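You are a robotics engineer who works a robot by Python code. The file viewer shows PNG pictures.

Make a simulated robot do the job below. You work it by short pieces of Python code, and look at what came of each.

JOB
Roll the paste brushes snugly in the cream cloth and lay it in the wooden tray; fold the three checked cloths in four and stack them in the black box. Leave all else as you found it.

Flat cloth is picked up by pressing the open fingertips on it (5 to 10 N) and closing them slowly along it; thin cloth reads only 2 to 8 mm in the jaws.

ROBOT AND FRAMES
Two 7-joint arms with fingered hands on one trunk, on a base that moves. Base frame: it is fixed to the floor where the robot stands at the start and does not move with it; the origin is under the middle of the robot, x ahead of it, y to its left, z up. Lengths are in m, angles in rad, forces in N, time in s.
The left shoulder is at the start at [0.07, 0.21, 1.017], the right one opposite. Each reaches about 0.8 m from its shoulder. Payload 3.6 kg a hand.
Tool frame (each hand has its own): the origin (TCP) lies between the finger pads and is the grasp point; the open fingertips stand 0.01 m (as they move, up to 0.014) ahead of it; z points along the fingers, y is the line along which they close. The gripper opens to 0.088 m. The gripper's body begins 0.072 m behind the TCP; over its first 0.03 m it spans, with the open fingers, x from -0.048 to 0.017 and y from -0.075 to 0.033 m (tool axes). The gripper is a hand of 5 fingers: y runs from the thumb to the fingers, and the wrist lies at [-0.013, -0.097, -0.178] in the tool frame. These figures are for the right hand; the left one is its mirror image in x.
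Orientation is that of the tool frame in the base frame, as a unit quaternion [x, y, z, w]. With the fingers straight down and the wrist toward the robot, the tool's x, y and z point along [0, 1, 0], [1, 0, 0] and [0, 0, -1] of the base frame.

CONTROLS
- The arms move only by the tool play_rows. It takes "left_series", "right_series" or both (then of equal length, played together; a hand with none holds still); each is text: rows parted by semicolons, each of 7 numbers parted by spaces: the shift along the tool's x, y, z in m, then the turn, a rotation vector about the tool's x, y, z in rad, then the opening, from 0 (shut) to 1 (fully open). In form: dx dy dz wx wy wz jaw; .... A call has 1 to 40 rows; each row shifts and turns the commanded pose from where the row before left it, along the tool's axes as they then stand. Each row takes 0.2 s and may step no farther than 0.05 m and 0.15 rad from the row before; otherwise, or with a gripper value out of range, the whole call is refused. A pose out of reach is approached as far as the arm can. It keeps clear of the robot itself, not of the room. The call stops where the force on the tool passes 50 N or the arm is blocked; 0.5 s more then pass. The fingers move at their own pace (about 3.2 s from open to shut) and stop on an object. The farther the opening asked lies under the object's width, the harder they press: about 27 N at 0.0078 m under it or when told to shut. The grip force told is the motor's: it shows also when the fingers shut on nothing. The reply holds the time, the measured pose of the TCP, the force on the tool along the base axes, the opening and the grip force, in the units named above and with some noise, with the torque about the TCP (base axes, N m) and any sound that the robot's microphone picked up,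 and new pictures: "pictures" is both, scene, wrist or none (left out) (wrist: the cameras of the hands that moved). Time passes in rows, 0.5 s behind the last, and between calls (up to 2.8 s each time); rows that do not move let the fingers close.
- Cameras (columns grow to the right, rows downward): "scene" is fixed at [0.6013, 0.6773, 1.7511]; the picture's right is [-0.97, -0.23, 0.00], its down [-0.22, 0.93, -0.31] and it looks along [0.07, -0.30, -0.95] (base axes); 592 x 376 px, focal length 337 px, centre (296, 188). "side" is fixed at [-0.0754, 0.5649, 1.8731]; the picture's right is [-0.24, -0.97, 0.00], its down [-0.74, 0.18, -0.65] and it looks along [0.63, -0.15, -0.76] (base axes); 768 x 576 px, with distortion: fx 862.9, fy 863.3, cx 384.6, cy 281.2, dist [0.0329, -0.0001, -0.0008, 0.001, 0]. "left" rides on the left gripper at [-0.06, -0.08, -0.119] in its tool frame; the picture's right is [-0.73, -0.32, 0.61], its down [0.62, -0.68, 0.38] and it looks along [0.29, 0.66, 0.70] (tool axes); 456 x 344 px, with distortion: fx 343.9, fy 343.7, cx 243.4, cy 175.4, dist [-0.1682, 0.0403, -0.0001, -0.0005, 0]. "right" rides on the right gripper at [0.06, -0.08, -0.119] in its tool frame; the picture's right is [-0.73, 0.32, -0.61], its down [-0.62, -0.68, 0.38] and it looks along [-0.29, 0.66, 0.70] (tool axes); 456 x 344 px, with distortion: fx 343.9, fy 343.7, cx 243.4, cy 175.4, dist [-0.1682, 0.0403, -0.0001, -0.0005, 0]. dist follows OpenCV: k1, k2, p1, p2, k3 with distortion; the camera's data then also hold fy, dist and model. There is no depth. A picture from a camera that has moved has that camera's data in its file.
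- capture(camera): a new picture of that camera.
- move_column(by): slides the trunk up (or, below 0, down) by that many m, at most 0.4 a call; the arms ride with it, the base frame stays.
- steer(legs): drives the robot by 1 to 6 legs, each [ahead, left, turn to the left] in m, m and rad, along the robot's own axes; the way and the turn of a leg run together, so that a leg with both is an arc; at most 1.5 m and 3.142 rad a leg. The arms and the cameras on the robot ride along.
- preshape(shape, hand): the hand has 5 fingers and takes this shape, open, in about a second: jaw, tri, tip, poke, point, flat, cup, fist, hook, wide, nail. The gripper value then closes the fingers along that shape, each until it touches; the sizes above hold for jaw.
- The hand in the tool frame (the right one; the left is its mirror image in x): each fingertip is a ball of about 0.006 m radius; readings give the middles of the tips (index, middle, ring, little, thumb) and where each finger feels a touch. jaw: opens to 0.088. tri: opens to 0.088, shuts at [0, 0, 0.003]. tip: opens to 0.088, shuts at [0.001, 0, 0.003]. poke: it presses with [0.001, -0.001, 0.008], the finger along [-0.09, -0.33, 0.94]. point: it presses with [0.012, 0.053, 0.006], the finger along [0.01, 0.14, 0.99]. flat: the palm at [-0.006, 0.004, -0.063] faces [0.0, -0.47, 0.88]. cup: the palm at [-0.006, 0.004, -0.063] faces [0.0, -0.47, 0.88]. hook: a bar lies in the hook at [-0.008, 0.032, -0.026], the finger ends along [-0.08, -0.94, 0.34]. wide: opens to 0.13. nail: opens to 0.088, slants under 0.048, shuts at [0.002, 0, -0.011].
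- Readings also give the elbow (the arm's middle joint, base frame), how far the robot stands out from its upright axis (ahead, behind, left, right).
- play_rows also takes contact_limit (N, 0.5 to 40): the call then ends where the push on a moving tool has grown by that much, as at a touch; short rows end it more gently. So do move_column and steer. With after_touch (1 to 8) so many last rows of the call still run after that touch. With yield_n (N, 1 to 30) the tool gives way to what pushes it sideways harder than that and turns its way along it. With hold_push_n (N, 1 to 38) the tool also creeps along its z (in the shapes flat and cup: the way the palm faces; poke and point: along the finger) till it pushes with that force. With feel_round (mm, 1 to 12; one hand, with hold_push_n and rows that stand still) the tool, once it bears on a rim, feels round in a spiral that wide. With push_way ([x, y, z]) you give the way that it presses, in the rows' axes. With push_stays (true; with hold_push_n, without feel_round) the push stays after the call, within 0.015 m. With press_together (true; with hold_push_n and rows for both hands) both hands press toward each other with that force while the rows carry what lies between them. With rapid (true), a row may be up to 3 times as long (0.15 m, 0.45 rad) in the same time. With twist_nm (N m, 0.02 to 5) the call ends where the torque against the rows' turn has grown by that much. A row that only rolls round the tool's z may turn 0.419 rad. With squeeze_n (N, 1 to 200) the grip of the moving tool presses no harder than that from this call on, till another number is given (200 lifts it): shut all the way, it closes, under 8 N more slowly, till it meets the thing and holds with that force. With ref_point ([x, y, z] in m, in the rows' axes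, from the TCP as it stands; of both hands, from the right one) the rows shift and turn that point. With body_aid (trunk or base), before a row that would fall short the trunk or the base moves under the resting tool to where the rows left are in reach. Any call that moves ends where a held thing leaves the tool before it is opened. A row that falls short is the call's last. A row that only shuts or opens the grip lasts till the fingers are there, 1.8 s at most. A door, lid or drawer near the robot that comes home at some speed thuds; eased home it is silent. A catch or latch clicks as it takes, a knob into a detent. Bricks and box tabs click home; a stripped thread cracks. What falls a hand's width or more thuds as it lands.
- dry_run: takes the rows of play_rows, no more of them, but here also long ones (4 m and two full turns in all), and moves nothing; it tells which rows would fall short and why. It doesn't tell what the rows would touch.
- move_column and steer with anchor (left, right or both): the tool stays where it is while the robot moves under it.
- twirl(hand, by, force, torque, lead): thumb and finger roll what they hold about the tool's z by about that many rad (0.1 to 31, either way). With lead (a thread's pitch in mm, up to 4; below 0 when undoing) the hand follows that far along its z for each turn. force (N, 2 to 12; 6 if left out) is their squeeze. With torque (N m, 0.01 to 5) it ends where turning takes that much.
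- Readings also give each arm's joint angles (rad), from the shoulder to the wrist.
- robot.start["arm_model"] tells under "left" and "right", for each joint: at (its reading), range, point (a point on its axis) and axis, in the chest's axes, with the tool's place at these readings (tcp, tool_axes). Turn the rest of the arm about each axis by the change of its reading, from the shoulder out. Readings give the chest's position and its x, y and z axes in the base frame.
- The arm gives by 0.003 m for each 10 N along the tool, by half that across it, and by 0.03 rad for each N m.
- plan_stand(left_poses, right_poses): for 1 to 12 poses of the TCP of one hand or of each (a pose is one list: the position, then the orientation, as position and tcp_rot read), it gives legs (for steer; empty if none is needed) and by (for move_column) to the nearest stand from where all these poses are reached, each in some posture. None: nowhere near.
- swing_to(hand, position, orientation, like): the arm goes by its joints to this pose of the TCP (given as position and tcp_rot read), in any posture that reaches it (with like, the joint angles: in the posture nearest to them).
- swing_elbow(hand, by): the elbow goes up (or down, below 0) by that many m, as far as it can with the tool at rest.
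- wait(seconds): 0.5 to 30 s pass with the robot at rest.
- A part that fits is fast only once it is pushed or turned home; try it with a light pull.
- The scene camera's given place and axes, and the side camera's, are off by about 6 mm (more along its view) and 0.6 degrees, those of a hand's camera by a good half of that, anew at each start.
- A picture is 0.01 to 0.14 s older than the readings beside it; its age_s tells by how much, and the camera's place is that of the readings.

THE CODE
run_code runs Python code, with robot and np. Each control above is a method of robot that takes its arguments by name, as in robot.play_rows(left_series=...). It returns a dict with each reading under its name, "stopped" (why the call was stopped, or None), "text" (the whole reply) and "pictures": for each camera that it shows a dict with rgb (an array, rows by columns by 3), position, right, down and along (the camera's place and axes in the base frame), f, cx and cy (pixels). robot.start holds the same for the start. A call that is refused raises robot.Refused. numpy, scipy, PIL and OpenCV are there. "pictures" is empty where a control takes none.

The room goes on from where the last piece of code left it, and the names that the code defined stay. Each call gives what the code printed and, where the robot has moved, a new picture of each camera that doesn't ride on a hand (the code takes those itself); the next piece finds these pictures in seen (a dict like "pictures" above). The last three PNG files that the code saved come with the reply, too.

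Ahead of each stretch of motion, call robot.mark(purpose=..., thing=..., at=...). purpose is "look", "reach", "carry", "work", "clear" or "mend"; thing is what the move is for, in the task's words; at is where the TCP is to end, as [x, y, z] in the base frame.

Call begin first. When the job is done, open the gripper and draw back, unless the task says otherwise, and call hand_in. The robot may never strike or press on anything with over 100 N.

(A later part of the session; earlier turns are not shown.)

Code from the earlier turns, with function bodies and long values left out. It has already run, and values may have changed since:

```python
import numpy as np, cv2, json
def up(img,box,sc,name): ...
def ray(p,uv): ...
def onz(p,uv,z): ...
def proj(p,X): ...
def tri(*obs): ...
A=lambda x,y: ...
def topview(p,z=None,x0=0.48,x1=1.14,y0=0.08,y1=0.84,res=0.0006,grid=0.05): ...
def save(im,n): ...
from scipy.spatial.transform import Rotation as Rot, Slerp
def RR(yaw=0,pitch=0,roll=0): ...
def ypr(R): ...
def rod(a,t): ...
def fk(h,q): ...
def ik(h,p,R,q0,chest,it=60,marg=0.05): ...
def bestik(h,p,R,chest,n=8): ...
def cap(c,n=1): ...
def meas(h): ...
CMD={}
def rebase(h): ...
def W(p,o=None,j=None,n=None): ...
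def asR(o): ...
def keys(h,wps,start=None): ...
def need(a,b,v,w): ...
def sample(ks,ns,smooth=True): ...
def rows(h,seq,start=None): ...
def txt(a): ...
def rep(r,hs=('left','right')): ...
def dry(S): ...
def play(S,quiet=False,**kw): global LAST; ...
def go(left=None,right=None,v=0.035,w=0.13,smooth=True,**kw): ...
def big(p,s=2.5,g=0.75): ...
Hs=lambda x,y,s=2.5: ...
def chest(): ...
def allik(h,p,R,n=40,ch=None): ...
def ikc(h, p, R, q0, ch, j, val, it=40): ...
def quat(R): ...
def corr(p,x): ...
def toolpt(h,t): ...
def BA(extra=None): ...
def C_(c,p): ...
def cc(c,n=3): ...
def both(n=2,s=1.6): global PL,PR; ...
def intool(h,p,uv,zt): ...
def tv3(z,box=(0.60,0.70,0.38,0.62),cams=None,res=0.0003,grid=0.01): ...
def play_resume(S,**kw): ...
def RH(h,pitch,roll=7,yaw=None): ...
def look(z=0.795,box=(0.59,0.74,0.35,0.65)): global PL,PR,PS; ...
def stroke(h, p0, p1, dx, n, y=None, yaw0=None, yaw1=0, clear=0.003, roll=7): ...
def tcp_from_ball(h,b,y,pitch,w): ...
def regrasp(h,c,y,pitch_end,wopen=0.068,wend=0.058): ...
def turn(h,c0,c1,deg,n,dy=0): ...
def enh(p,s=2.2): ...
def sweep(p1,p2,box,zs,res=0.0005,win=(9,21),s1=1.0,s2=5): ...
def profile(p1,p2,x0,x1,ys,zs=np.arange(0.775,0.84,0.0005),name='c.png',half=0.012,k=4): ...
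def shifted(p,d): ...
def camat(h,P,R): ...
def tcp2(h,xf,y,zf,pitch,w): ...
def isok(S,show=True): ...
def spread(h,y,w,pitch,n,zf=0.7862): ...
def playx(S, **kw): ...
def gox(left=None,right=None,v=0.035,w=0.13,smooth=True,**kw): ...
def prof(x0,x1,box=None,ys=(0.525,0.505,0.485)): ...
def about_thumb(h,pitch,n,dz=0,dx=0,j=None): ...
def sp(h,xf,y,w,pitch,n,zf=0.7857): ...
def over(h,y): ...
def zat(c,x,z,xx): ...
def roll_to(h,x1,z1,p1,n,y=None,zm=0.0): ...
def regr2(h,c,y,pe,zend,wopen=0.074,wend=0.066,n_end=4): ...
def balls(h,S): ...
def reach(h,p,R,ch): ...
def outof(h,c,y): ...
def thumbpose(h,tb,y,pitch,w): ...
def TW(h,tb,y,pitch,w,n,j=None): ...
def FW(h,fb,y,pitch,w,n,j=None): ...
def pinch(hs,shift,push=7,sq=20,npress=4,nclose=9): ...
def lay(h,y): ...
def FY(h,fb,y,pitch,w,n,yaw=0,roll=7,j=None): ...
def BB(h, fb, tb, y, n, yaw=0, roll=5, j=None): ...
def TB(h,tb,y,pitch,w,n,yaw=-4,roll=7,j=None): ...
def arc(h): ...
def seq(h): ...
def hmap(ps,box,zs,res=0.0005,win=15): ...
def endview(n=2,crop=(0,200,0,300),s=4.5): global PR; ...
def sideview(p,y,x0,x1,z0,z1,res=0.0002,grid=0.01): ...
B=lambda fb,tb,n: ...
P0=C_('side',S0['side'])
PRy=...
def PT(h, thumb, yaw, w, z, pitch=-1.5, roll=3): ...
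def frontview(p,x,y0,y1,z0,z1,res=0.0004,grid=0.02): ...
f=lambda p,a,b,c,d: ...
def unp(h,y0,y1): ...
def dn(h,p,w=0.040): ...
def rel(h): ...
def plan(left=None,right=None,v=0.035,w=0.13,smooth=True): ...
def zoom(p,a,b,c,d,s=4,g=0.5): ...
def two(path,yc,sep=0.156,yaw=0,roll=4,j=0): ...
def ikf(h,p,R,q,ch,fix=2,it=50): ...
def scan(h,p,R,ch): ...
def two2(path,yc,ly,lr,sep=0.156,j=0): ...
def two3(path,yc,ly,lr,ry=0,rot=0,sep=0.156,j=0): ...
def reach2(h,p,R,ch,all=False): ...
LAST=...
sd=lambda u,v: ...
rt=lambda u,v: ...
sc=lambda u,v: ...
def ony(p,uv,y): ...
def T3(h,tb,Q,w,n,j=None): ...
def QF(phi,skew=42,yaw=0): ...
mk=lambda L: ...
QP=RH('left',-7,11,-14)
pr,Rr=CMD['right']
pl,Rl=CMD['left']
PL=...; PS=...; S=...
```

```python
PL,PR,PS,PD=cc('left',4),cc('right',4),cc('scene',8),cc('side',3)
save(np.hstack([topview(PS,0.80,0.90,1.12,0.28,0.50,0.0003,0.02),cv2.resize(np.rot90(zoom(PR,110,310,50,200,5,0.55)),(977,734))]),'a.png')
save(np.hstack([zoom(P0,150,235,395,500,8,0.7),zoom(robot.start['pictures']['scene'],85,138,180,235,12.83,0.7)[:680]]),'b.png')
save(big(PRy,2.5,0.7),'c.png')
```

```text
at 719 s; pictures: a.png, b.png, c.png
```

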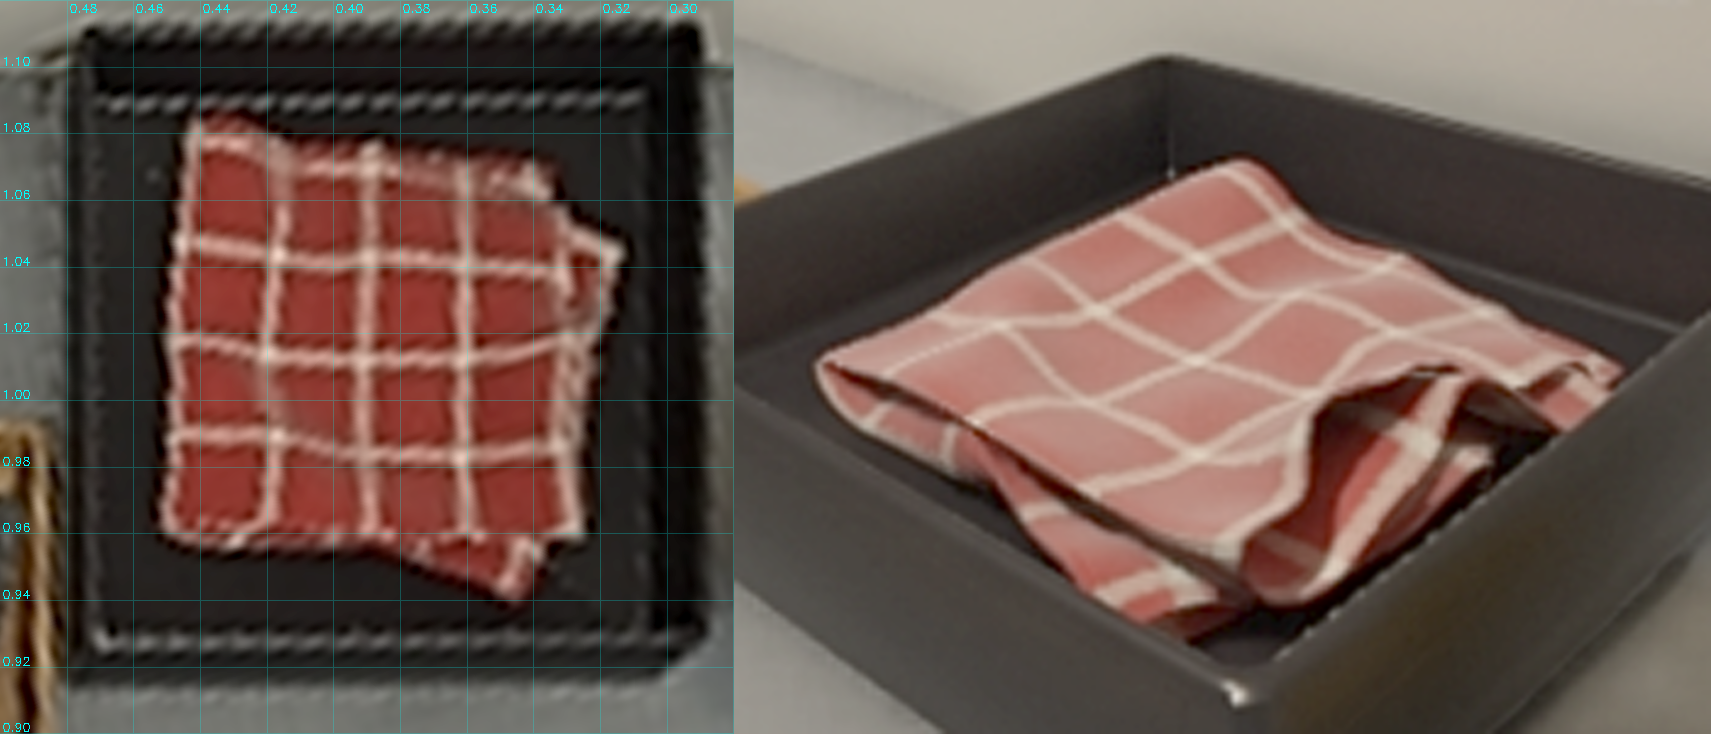

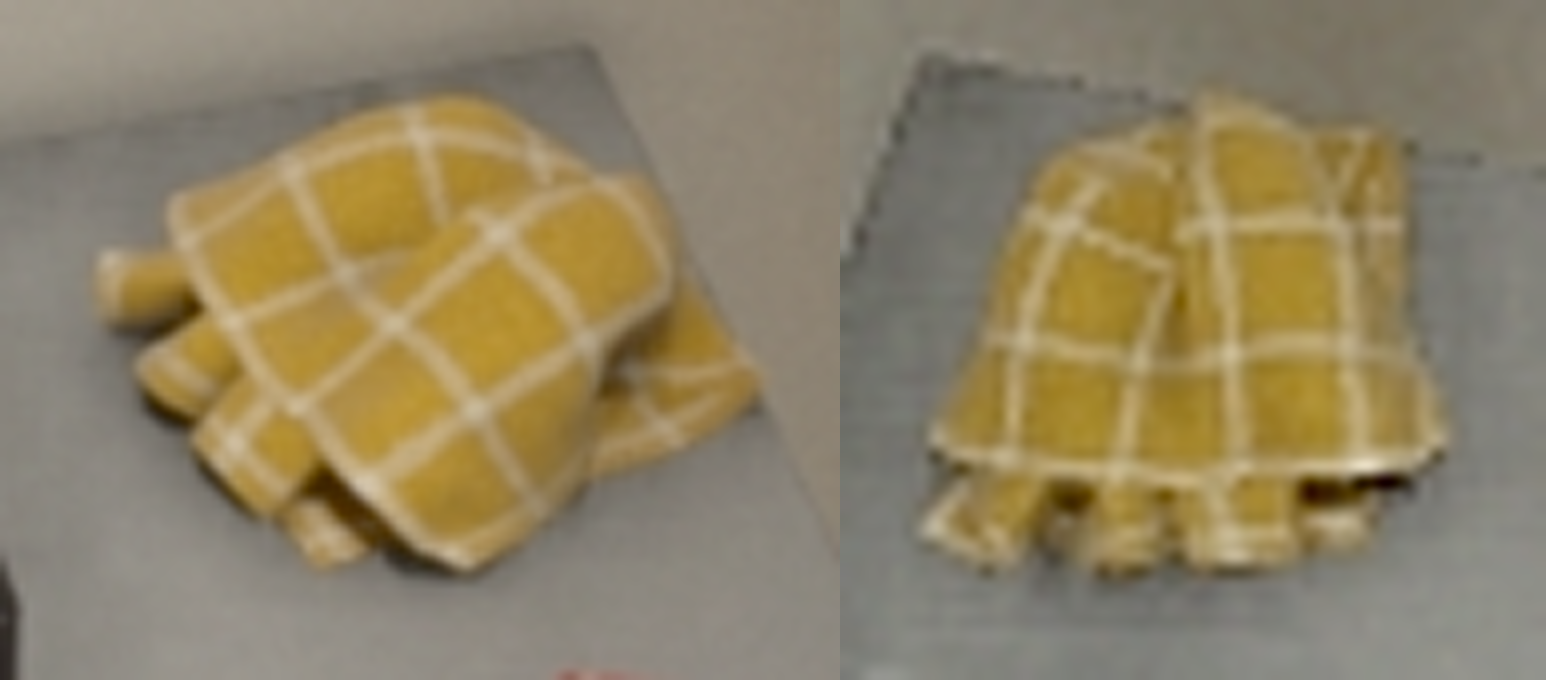

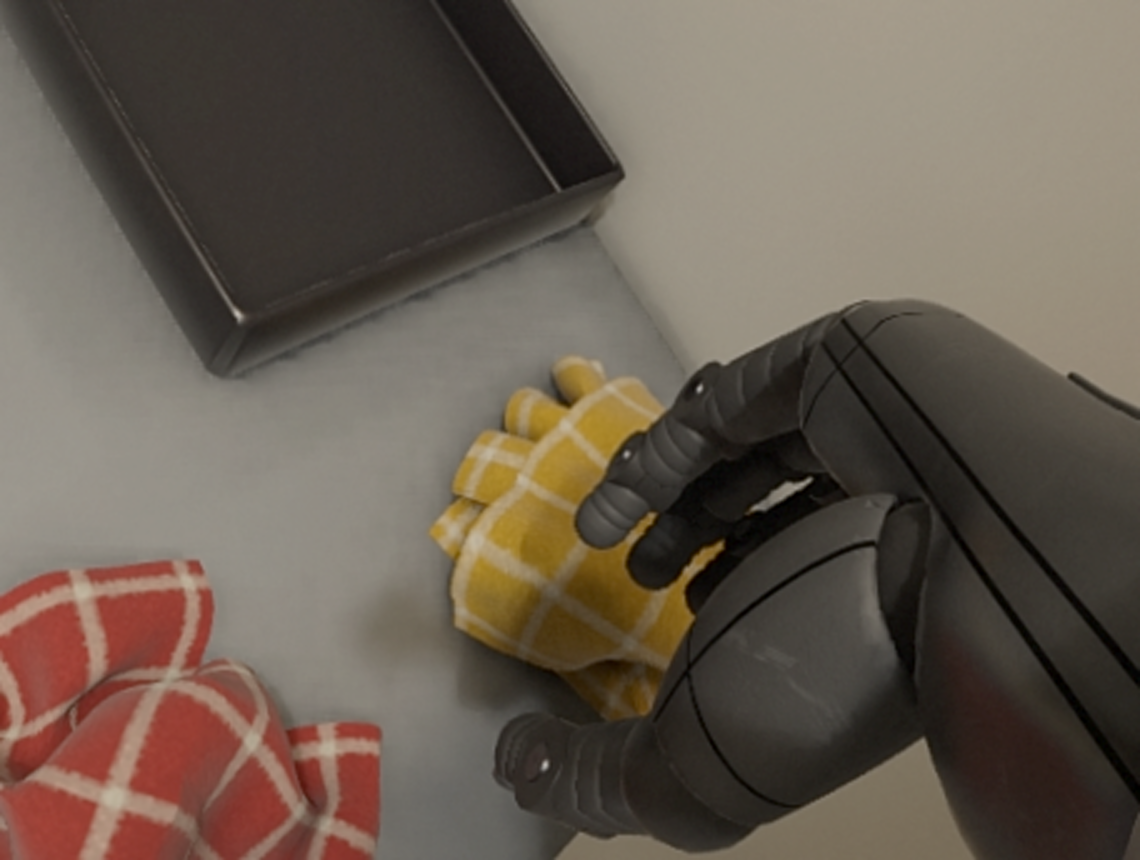

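```python
robot.mark(purpose='reach',thing='yellow checked cloth: near corner',at=[0.925,0.15,0.875])
for tgt in [RH('right',-8,4,10)]:
    S=plan(right=[W([0.925,0.15,0.875],tgt,0.35,9)])
    if isok(S):
        r=play(S);break
PR=cc('right',4);PS=cc('scene',4);PD=cc('side',3)
save(big(PR,2.8,0.7),'a.png')
```

```text
t 722.3 stopped None {'chest position': [0.304, 0.4745, 1.1572]}
  right [0.9257 0.1518 0.8733] ypr [10.1 -8.   3.9] err mm [ 0.7  1.8 -1.7] F [0.8, -0.6, 0.3] w 0.0294 g 0.0 q [ 0.54  0.52 -0.09  1.48 -2.43  1.21  3.02] el [0.531, 0.114, 0.9429] {"right joints allow a turn about the tool's z of": [0.175, -1.047]}
at 722 s; pictures: scene, side, a.png
```

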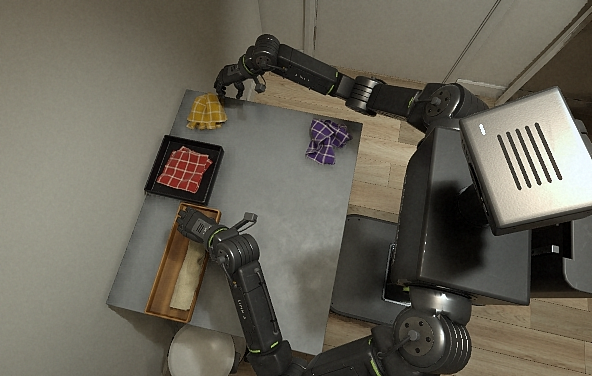

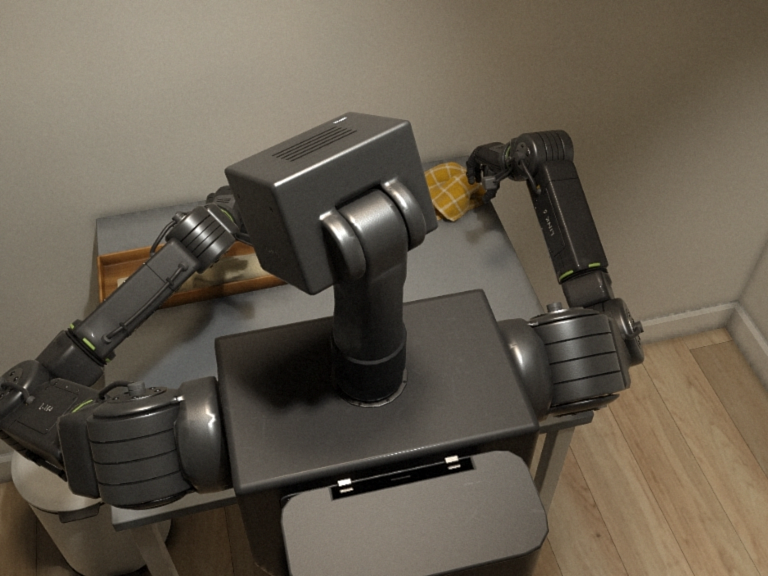

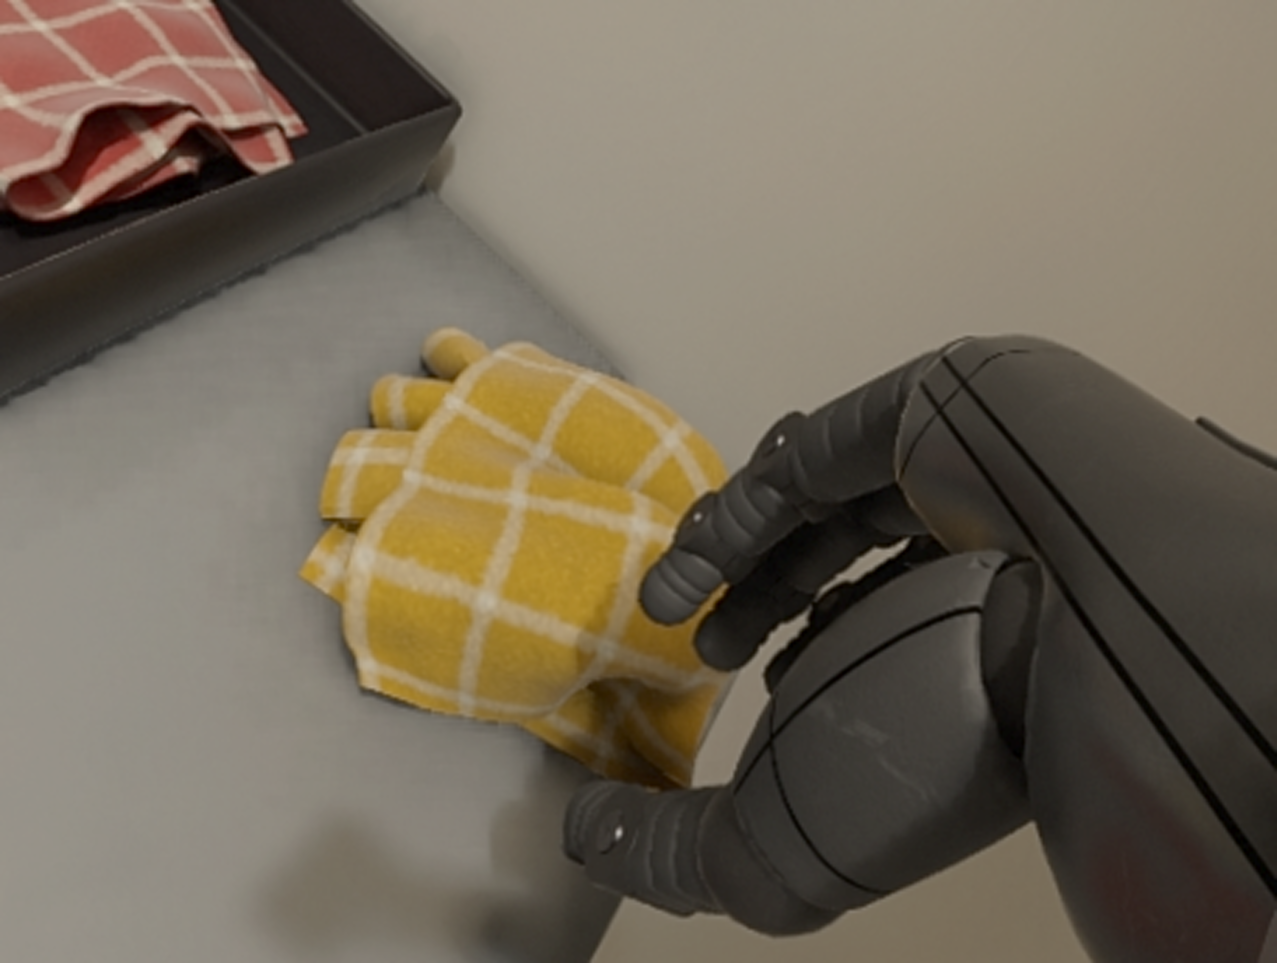

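```python
rt=lambda u,v:(PR,(u/2.8-0.32,v/2.8-0.32));s0=lambda u,v:(P0,(395+u/8-0.44,150+v/8-0.44))
F=dict(c0=[rt(366,680),s0(460,560)],h1=[rt(362,555),s0(372,482)],h2=[rt(410,478),s0(295,408)],h3=[rt(455,400),s0(232,325)],h4=[rt(505,355),s0(182,243)],
 g11=[rt(485,600),s0(475,412)],g21=[rt(518,492),s0(395,325)],g31=[rt(540,455),s0(345,272)],g41=[rt(588,378),s0(292,175)],g01=[rt(467,708),s0(535,505)],g12=[rt(605,650),s0(588,340)],g22=[rt(637,518),s0(497,232)],low=[rt(303,573),s0(322,568)])
Y={}
for n,o in F.items():
    X,e=tri(*o);Y[n]=X;print(n,X.round(4),round(e,4))
for a,b in [('c0','h1'),('h1','h2'),('h2','h3'),('h3','h4'),('h1','g11'),('g11','g12'),('g11','g21'),('c0','g01'),('g21','g22')]:print(a,b,np.linalg.norm(Y[a]-Y[b]).round(4))
save(zoom(P0,300,420,440,580,8,0.7),'a.png')
```

```text
c0 [0.946  0.1884 0.786 ] 0.0
h1 [0.9542 0.2081 0.8081] 0.001
h2 [0.9873 0.2157 0.8009] 0.0005
h3 [1.0128 0.2234 0.8059] 0.0014
h4 [1.0454 0.2258 0.8022] 0.0015
g11 [0.9664 0.1811 0.8117] 0.0009
g21 [0.9883 0.1934 0.8218] 0.0016
g31 [1.0148 0.1966 0.8128] 0.0003
g41 [1.0381 0.2026 0.8239] 0.0011
g01 [0.9628 0.1653 0.7814] 0.0003
g12 [0.9754 0.1524 0.8182] 0.0004
g22 [0.9923 0.1695 0.8399] 0.0009
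low [0.9583 0.2173 0.7798] 0.0013
c0 h1 0.0307
h1 h2 0.0347
h2 h3 0.0271
h3 h4 0.0329
h1 g11 0.0299
g11 g12 0.0307
g11 g21 0.0271
c0 g01 0.0289
g21 g22 0.0303
at 722 s; pictures: a.png
```

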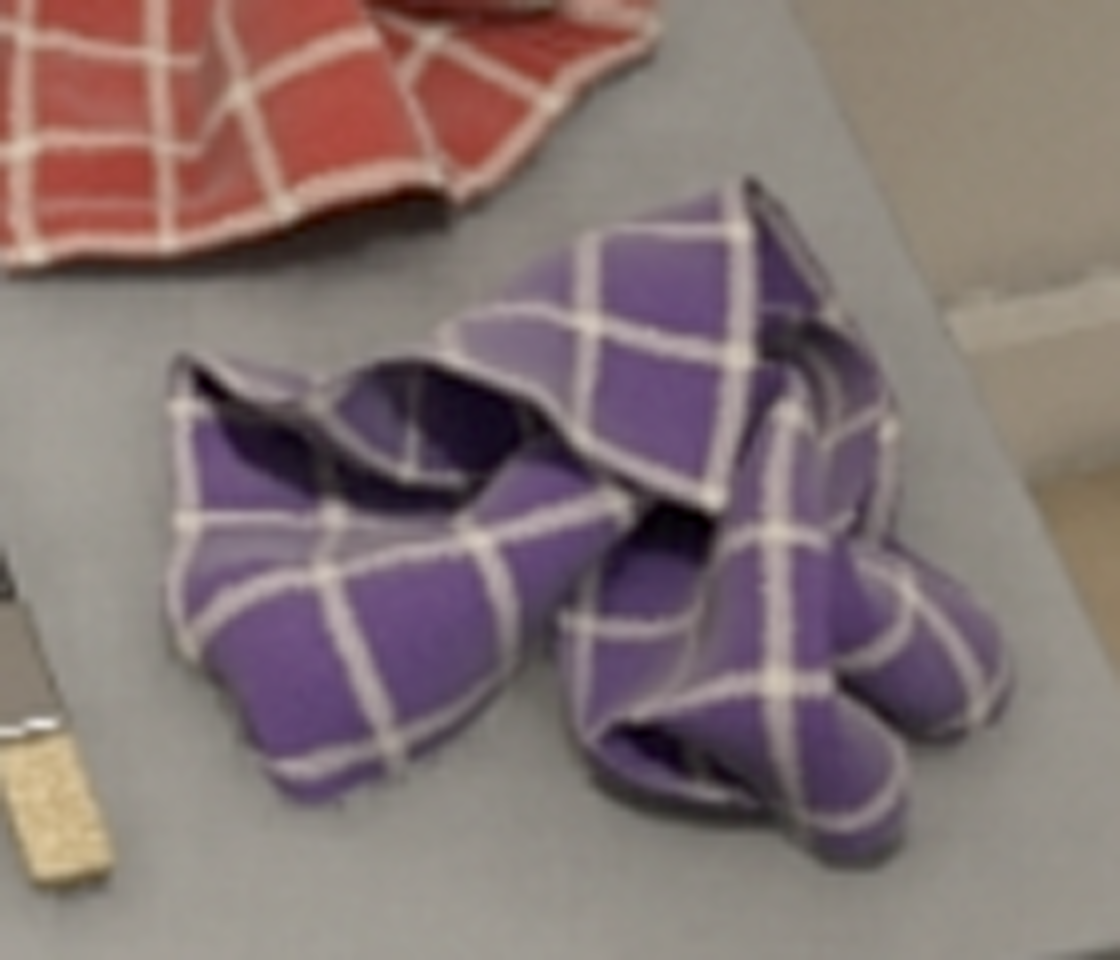

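```python
QY=RH('right',-12,3,12)
pY=np.array([0.950,0.184,0.868])-QY@np.array([0,-0.012-0.0065,0.003])
qn=np.array(LAST['right_joint angles']);ch=chest()
for q3 in (-0.9,-1.3,-1.7):
    q,e,mg,el=ikf('right',pY,QY,[1.2,0.6,q3,1.2,0.6,-0.7,1.0],ch);print(q.round(2),round(e,4),round(mg,2),el.round(2))
    print([ (fk('right',qn+(q-qn)*t)[0]+ch).round(3).tolist() for t in np.linspace(0,1,7)])
```

```text
[ 0.9   0.81 -0.9   1.35  0.99 -0.76  0.23] 0.0 0.66 [0.56 0.06 1.03]
[[0.927, 0.154, 0.876], [0.957, 0.242, 0.946], [0.977, 0.276, 1.025], [1.006, 0.255, 1.067], [1.034, 0.21, 1.042], [1.028, 0.182, 0.96], [0.967, 0.187, 0.875]]
[ 1.13  0.89 -1.3   1.35  1.09 -0.6   0.37] 0.0002 0.81 [0.57 0.04 1.07]
[[0.927, 0.154, 0.876], [0.953, 0.259, 0.947], [0.965, 0.312, 1.019], [0.991, 0.309, 1.06], [1.023, 0.27, 1.04], [1.025, 0.221, 0.963], [0.967, 0.188, 0.875]]
[ 1.38  0.9  -1.7   1.35  1.17 -0.45  0.51] 0.0 0.87 [0.58 0.04 1.11]
[[0.927, 0.154, 0.876], [0.949, 0.279, 0.947], [0.951, 0.35, 1.014], [0.97, 0.363, 1.049], [1.005, 0.328, 1.03], [1.016, 0.261, 0.96], [0.967, 0.187, 0.875]]
at 722 s; pictures: none, as the robot has not moved
```

```python
robot.mark(purpose='reach',thing='yellow checked cloth: near corner',at=list(pY))
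q,e,mg,el=ikf('right',pY,QY,[1.2,0.6,-1.4,1.2,0.6,-0.7,1.0],ch)
r=robot.swing_to(hand='right',position=[float(a) for a in pY],orientation=[float(a) for a in Rot.from_matrix(QY).as_quat()],like=[float(a) for a in q]);LAST=r;CMD['right']=(pY,QY);rep(r,['right']);rebase('right')
PR2=cc('right',3);save(big(PR2,2.8,0.7),'a.png')
```

```text
t 726.2 stopped None {'chest position': [0.3043, 0.4745, 1.1575]}
  right [0.9674 0.188  0.875 ] ypr [ 11.7 -12.    3.3] err mm [0.3 0.5 0.2] F [1.2, -0.5, 0.4] w 0.0294 g 0.1 q [ 1.2   0.9  -1.4   1.35  1.11 -0.57  0.41] el [0.57, 0.042, 1.084] {}
at 726 s; pictures: scene, side, a.png
```

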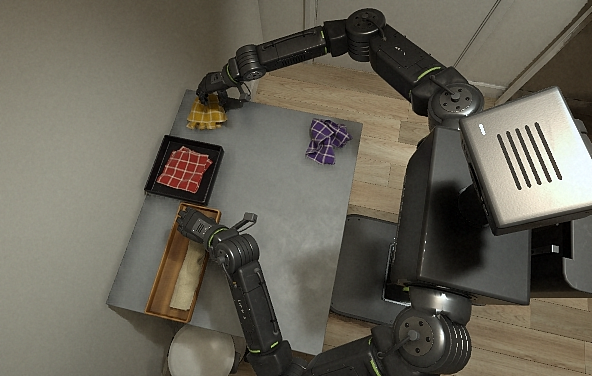

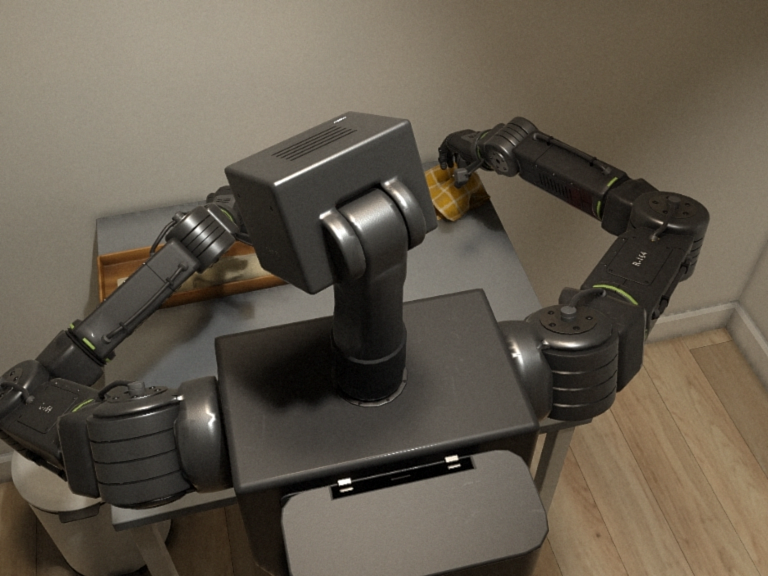

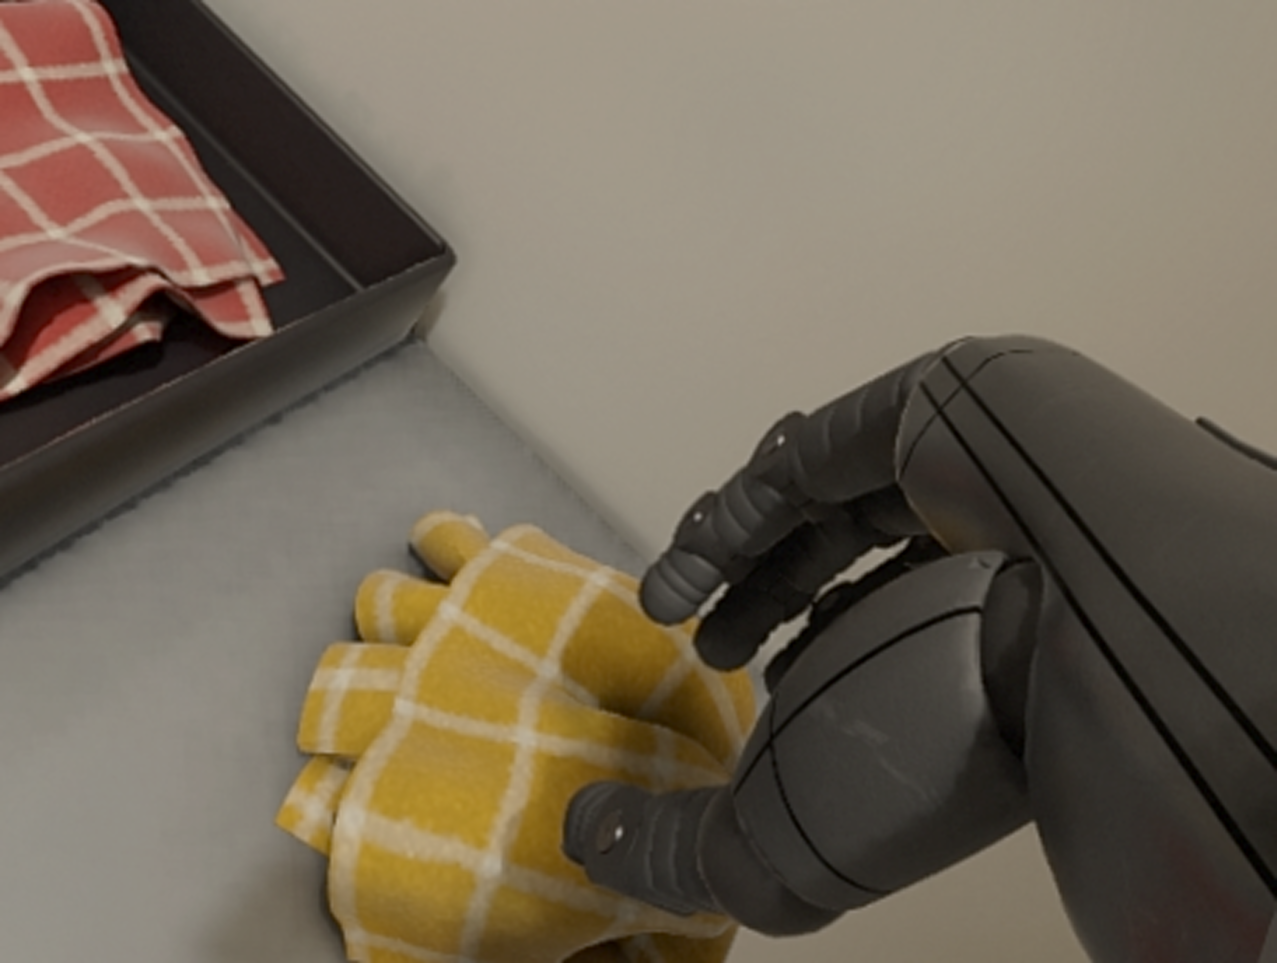

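```python
S=plan(right=[T3('right',[0.946,0.183,0.82],QY,0.026,3),T3('right',[0.947,0.183,0.7925],QY,0.026,4)])
if isok(S):
    r=play(S)
    PR2=cc('right',3);save(big(PR2,2.8,0.7),'a.png')
```

```text
t 728.0 stopped None {'chest position': [0.3043, 0.4745, 1.1569]}
  right [0.966  0.1862 0.7993] ypr [ 12.4 -11.9   2.6] err mm [ 0.9 -0.5 -0.2] F [0.4, -0.6, 0.6] w 0.0258 g 0.1 q [ 1.1   0.82 -1.45  1.2   1.1  -0.4   0.38] el [0.576, 0.06, 1.055] {"right joints allow a turn about the tool's z of": [0.0, 0.0]}
at 728 s; pictures: scene, side, a.png
```

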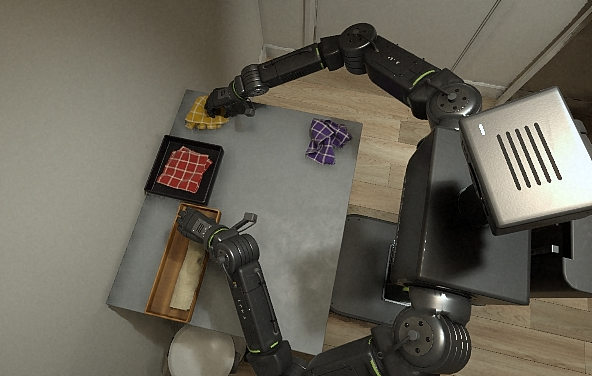

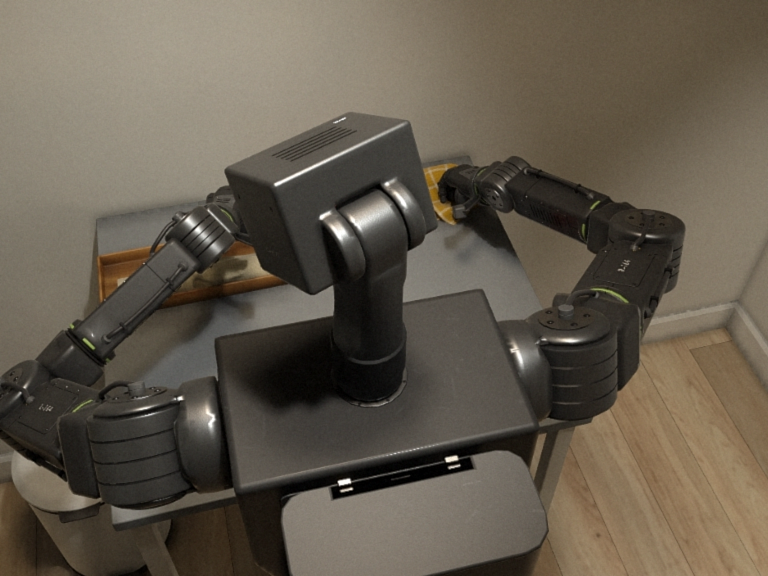

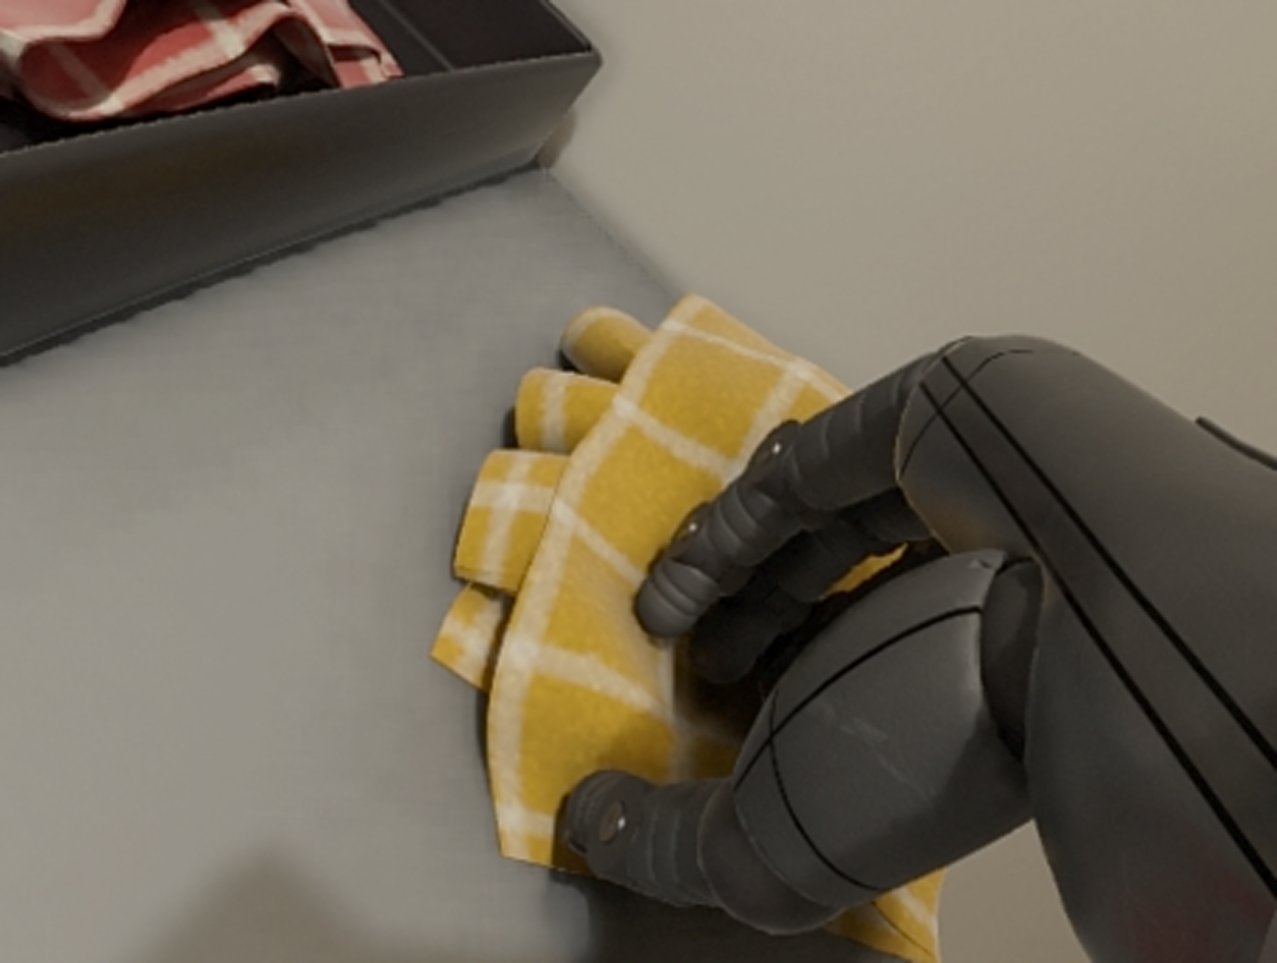

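```python
r=pinch(['right'],{'right':-0.009},push=5,sq=14,npress=4,nclose=7)
PR2=cc('right',2);save(big(PR2,2,0.7),'a.png')
if r['right_width']>0.002:
    robot.mark(purpose='carry',thing='yellow checked cloth: lift by its corner',at=[0.93,0.19,0.87])
    p,Q=CMD['right']
    r=play(plan(right=[W(p+[-0.002,0,0.02],Q,0,3),W([0.94,0.19,0.87],QY,0,4)]))
    PR2=cc('right',2);PD=cc('side',2);save(big(PR2,2,0.7),'b.png');save(zoom(PD,120,260,400,540,6,0.7),'c.png')
```

```text
t 731.1 stopped None {'chest position': [0.3037, 0.4749, 1.157]}
  right [0.9589 0.1859 0.7917] ypr [ 12.5 -12.1   2.7] err mm [0. 0. 0.] F [2.2, -0.1, 5.0] w 0.0082 g 14.0 q [ 1.07  0.83 -1.44  1.22  1.06 -0.39  0.4 ] el [0.571, 0.057, 1.051] {"right joints allow a turn about the tool's z of": [2.094, 0.0]}
t 733.1 stopped None {'chest position': [0.3042, 0.4744, 1.1569]}
  right [0.9401 0.1892 0.8675] ypr [ 11.8 -11.8   3.1] err mm [ 0.1 -0.8 -2.5] F [1.3, -0.7, -0.4] w 0.0063 g 14.0 q [ 1.14  0.97 -1.37  1.49  1.   -0.58  0.52] el [0.55, 0.027, 1.08] {"right joints allow a turn about the tool's z of": [2.269, -0.175]}
at 733 s; pictures: scene, side, a.png, b.png, c.png
```

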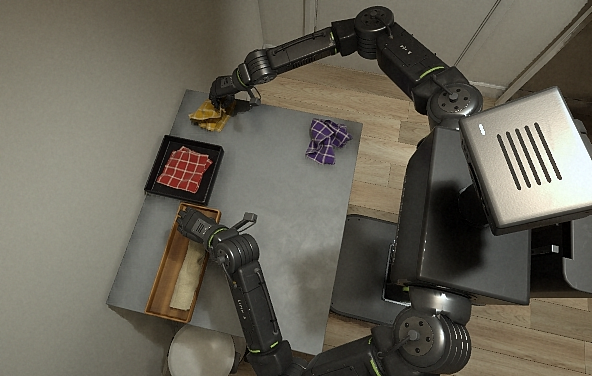

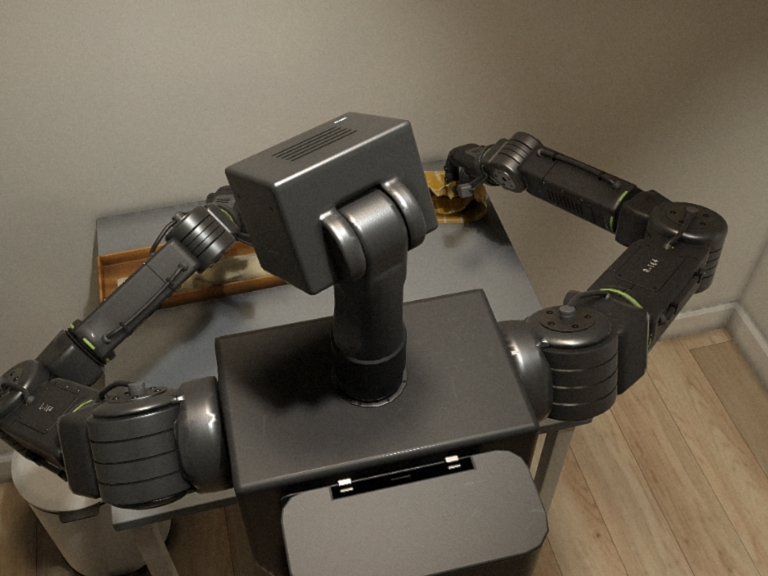

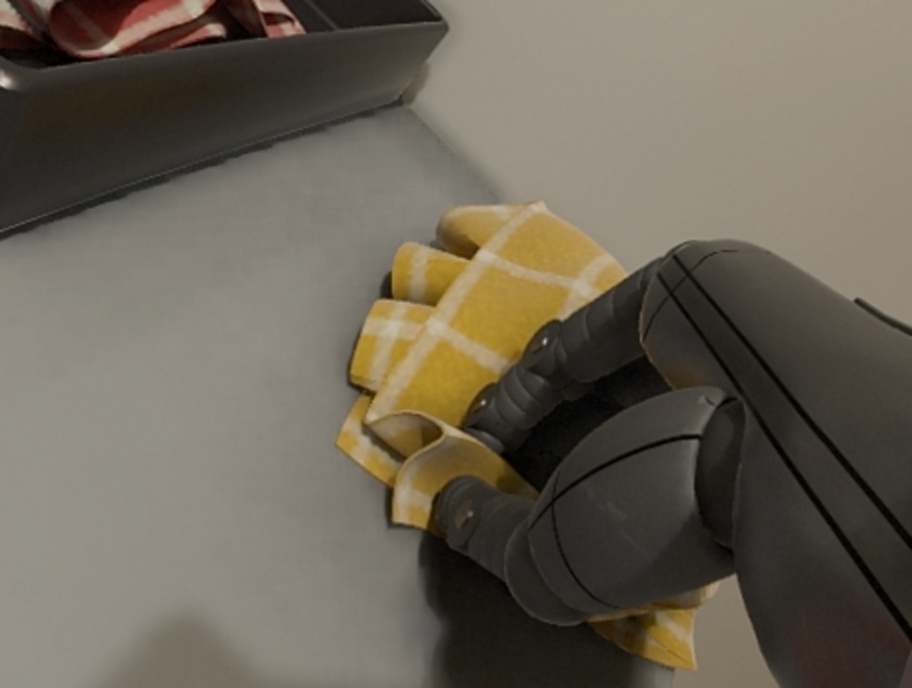

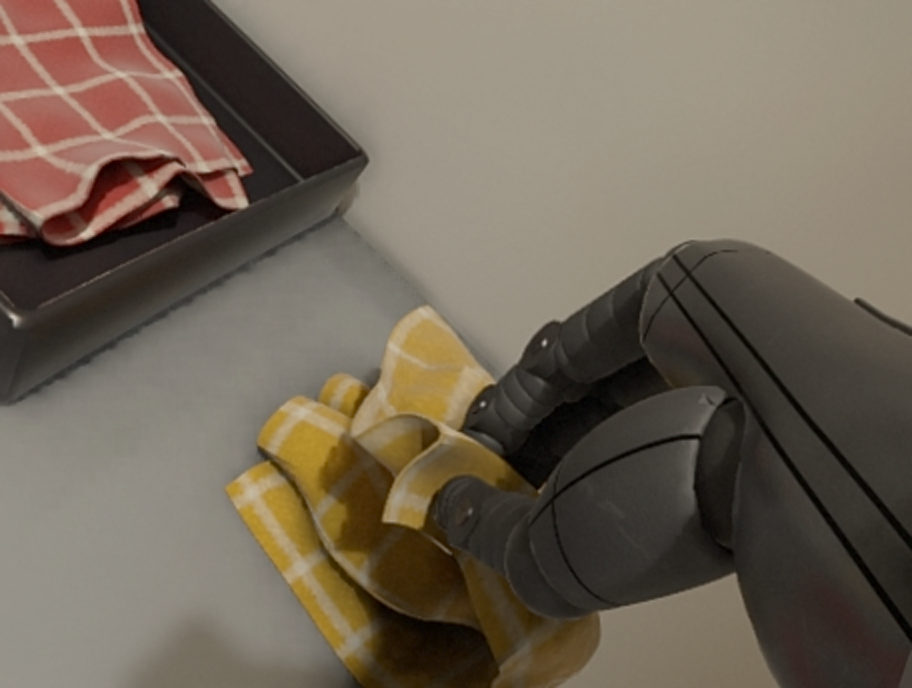

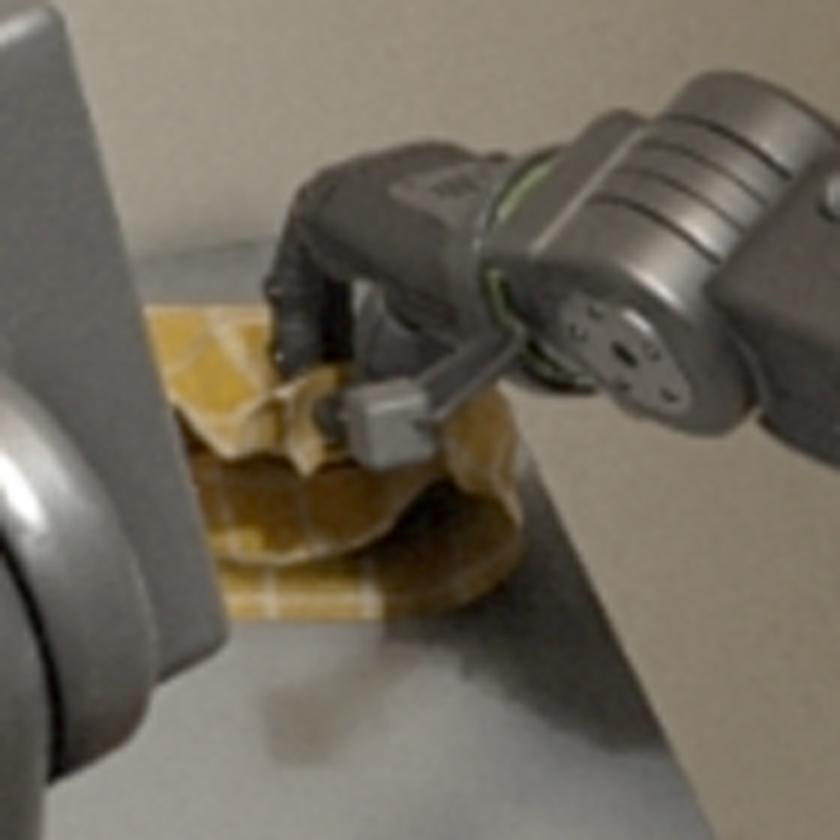

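```python
robot.mark(purpose='carry',thing='yellow checked cloth: lift by its corner to open it',at=[0.78,0.40,1.13])
r=play(plan(right=[W([0.915,0.205,0.92],QY,0,3)]),quiet=True)
r=robot.move_column(by=0.22);LAST=r;rebase('left');rebase('right');rep(r)
S=plan(right=[W([0.83,0.26,1.14],RH('right',-14,3,14),0,4),W([0.78,0.40,1.13],RH('right',-16,3,20),0,7)],
       left=[W([0.80,0.60,1.07],RH('left',-20,8,-18),0.5,4),W([0.74,0.58,0.98],RH('left',-20,10,-25),0.5,7)])
if isok(S):
    r=play(S)
    r=robot.wait(seconds=1.0);LAST=r
    PL,PR,PS,PD=cc('left',2),cc('right',2),cc('scene',2),cc('side',2)
    save(np.hstack([big(PL,1.7),big(PR,1.7)]),'a.png');save(zoom(PS,80,260,170,370,5,0.7),'b.png')
```

```text
t 737.9 stopped None {'chest position': [0.305, 0.4742, 1.3772]}
  left [0.8792 0.5407 1.1463] ypr [-13.9 -21.8  -8.2] err mm [0. 0. 0.] F [1.9, 0.0, -1.3] w 0.0355 g 0.1 q [ 0.77  0.63 -0.92  1.95  0.36 -1.04  0.89] el [0.568, 0.845, 1.202] {}
  right [0.9153 0.2045 1.1369] ypr [ 11.8 -11.8   3.2] err mm [0. 0. 0.] F [0.7, -0.6, -0.5] w 0.0063 g 14.1 q [ 1.21  1.05 -1.36  1.69  0.96 -0.71  0.64] el [0.535, 0.011, 1.321] {}
t 742.1 stopped None {'chest position': [0.3037, 0.4752, 1.3765]}
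  left [0.7408 0.5789 0.9802] ypr [-25.  -20.5  -9.9] err mm [ 0.8 -1.1  0.2] F [1.4, 0.1, -1.3] w 0.043 g 0.0 q [ 0.25  0.88 -0.96  2.03  0.05 -0.53  0.96] el [0.442, 0.906, 1.173] {"left joints allow a turn about the tool's z of": [5.236, -1.396]}
  right [0.7797 0.3994 1.1295] ypr [ 20.1 -16.2   2.8] err mm [-0.3 -0.6 -0.5] F [1.5, -0.7, 0.5] w 0.0042 g 14.6 q [ 1.04  0.85 -1.38  2.26  0.36 -1.13  1.19] el [0.564, 0.051, 1.269] {"right joints allow a turn about the tool's z of": [0.349, -0.873]}
at 745 s; pictures: scene, side, a.png, b.png
```

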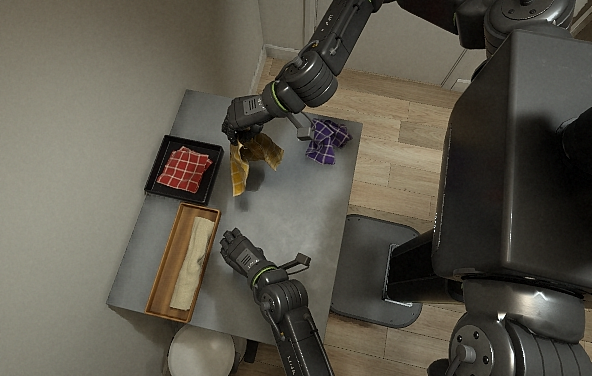

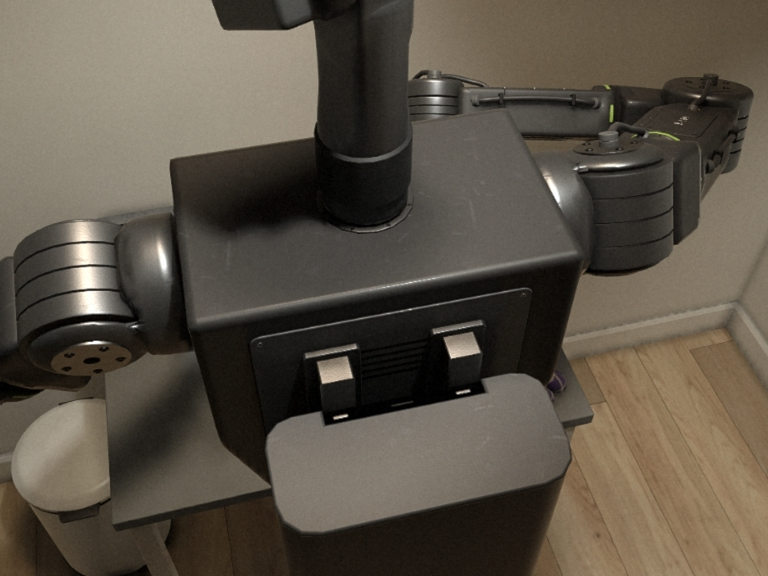

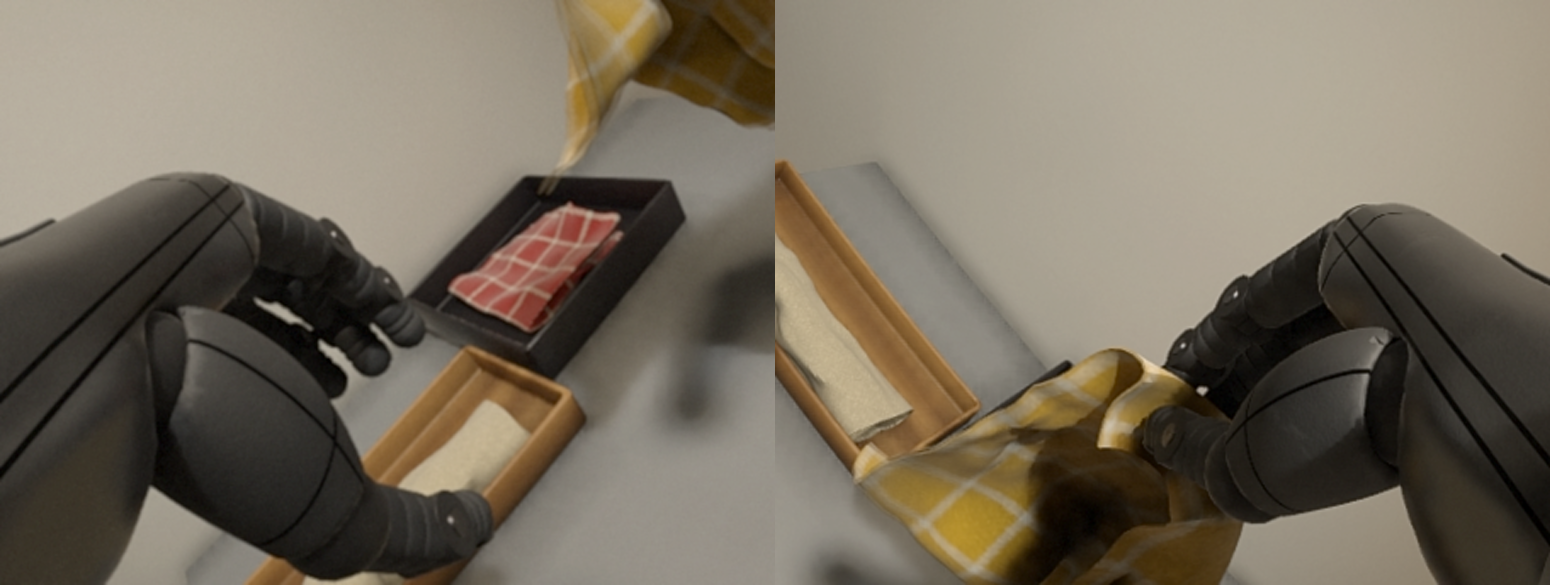

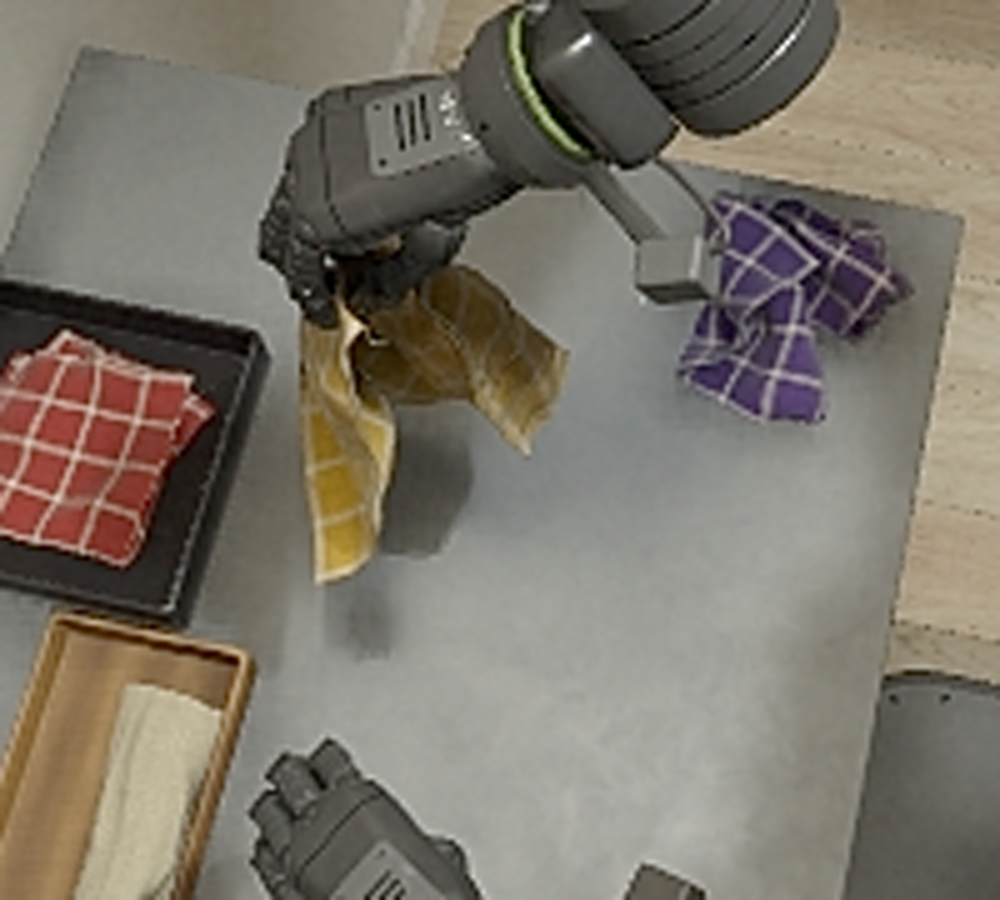

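```python
PL,PR,PS=cc('left',3),cc('right',3),cc('scene',4)
save(zoom(PL,0,140,280,456,6,0.7),'a.png');save(zoom(PS,125,210,215,300,11,0.7),'b.png');save(big(PR,2.5,0.6),'c.png')
```

```text
at 745 s; pictures: a.png, b.png, c.png
```

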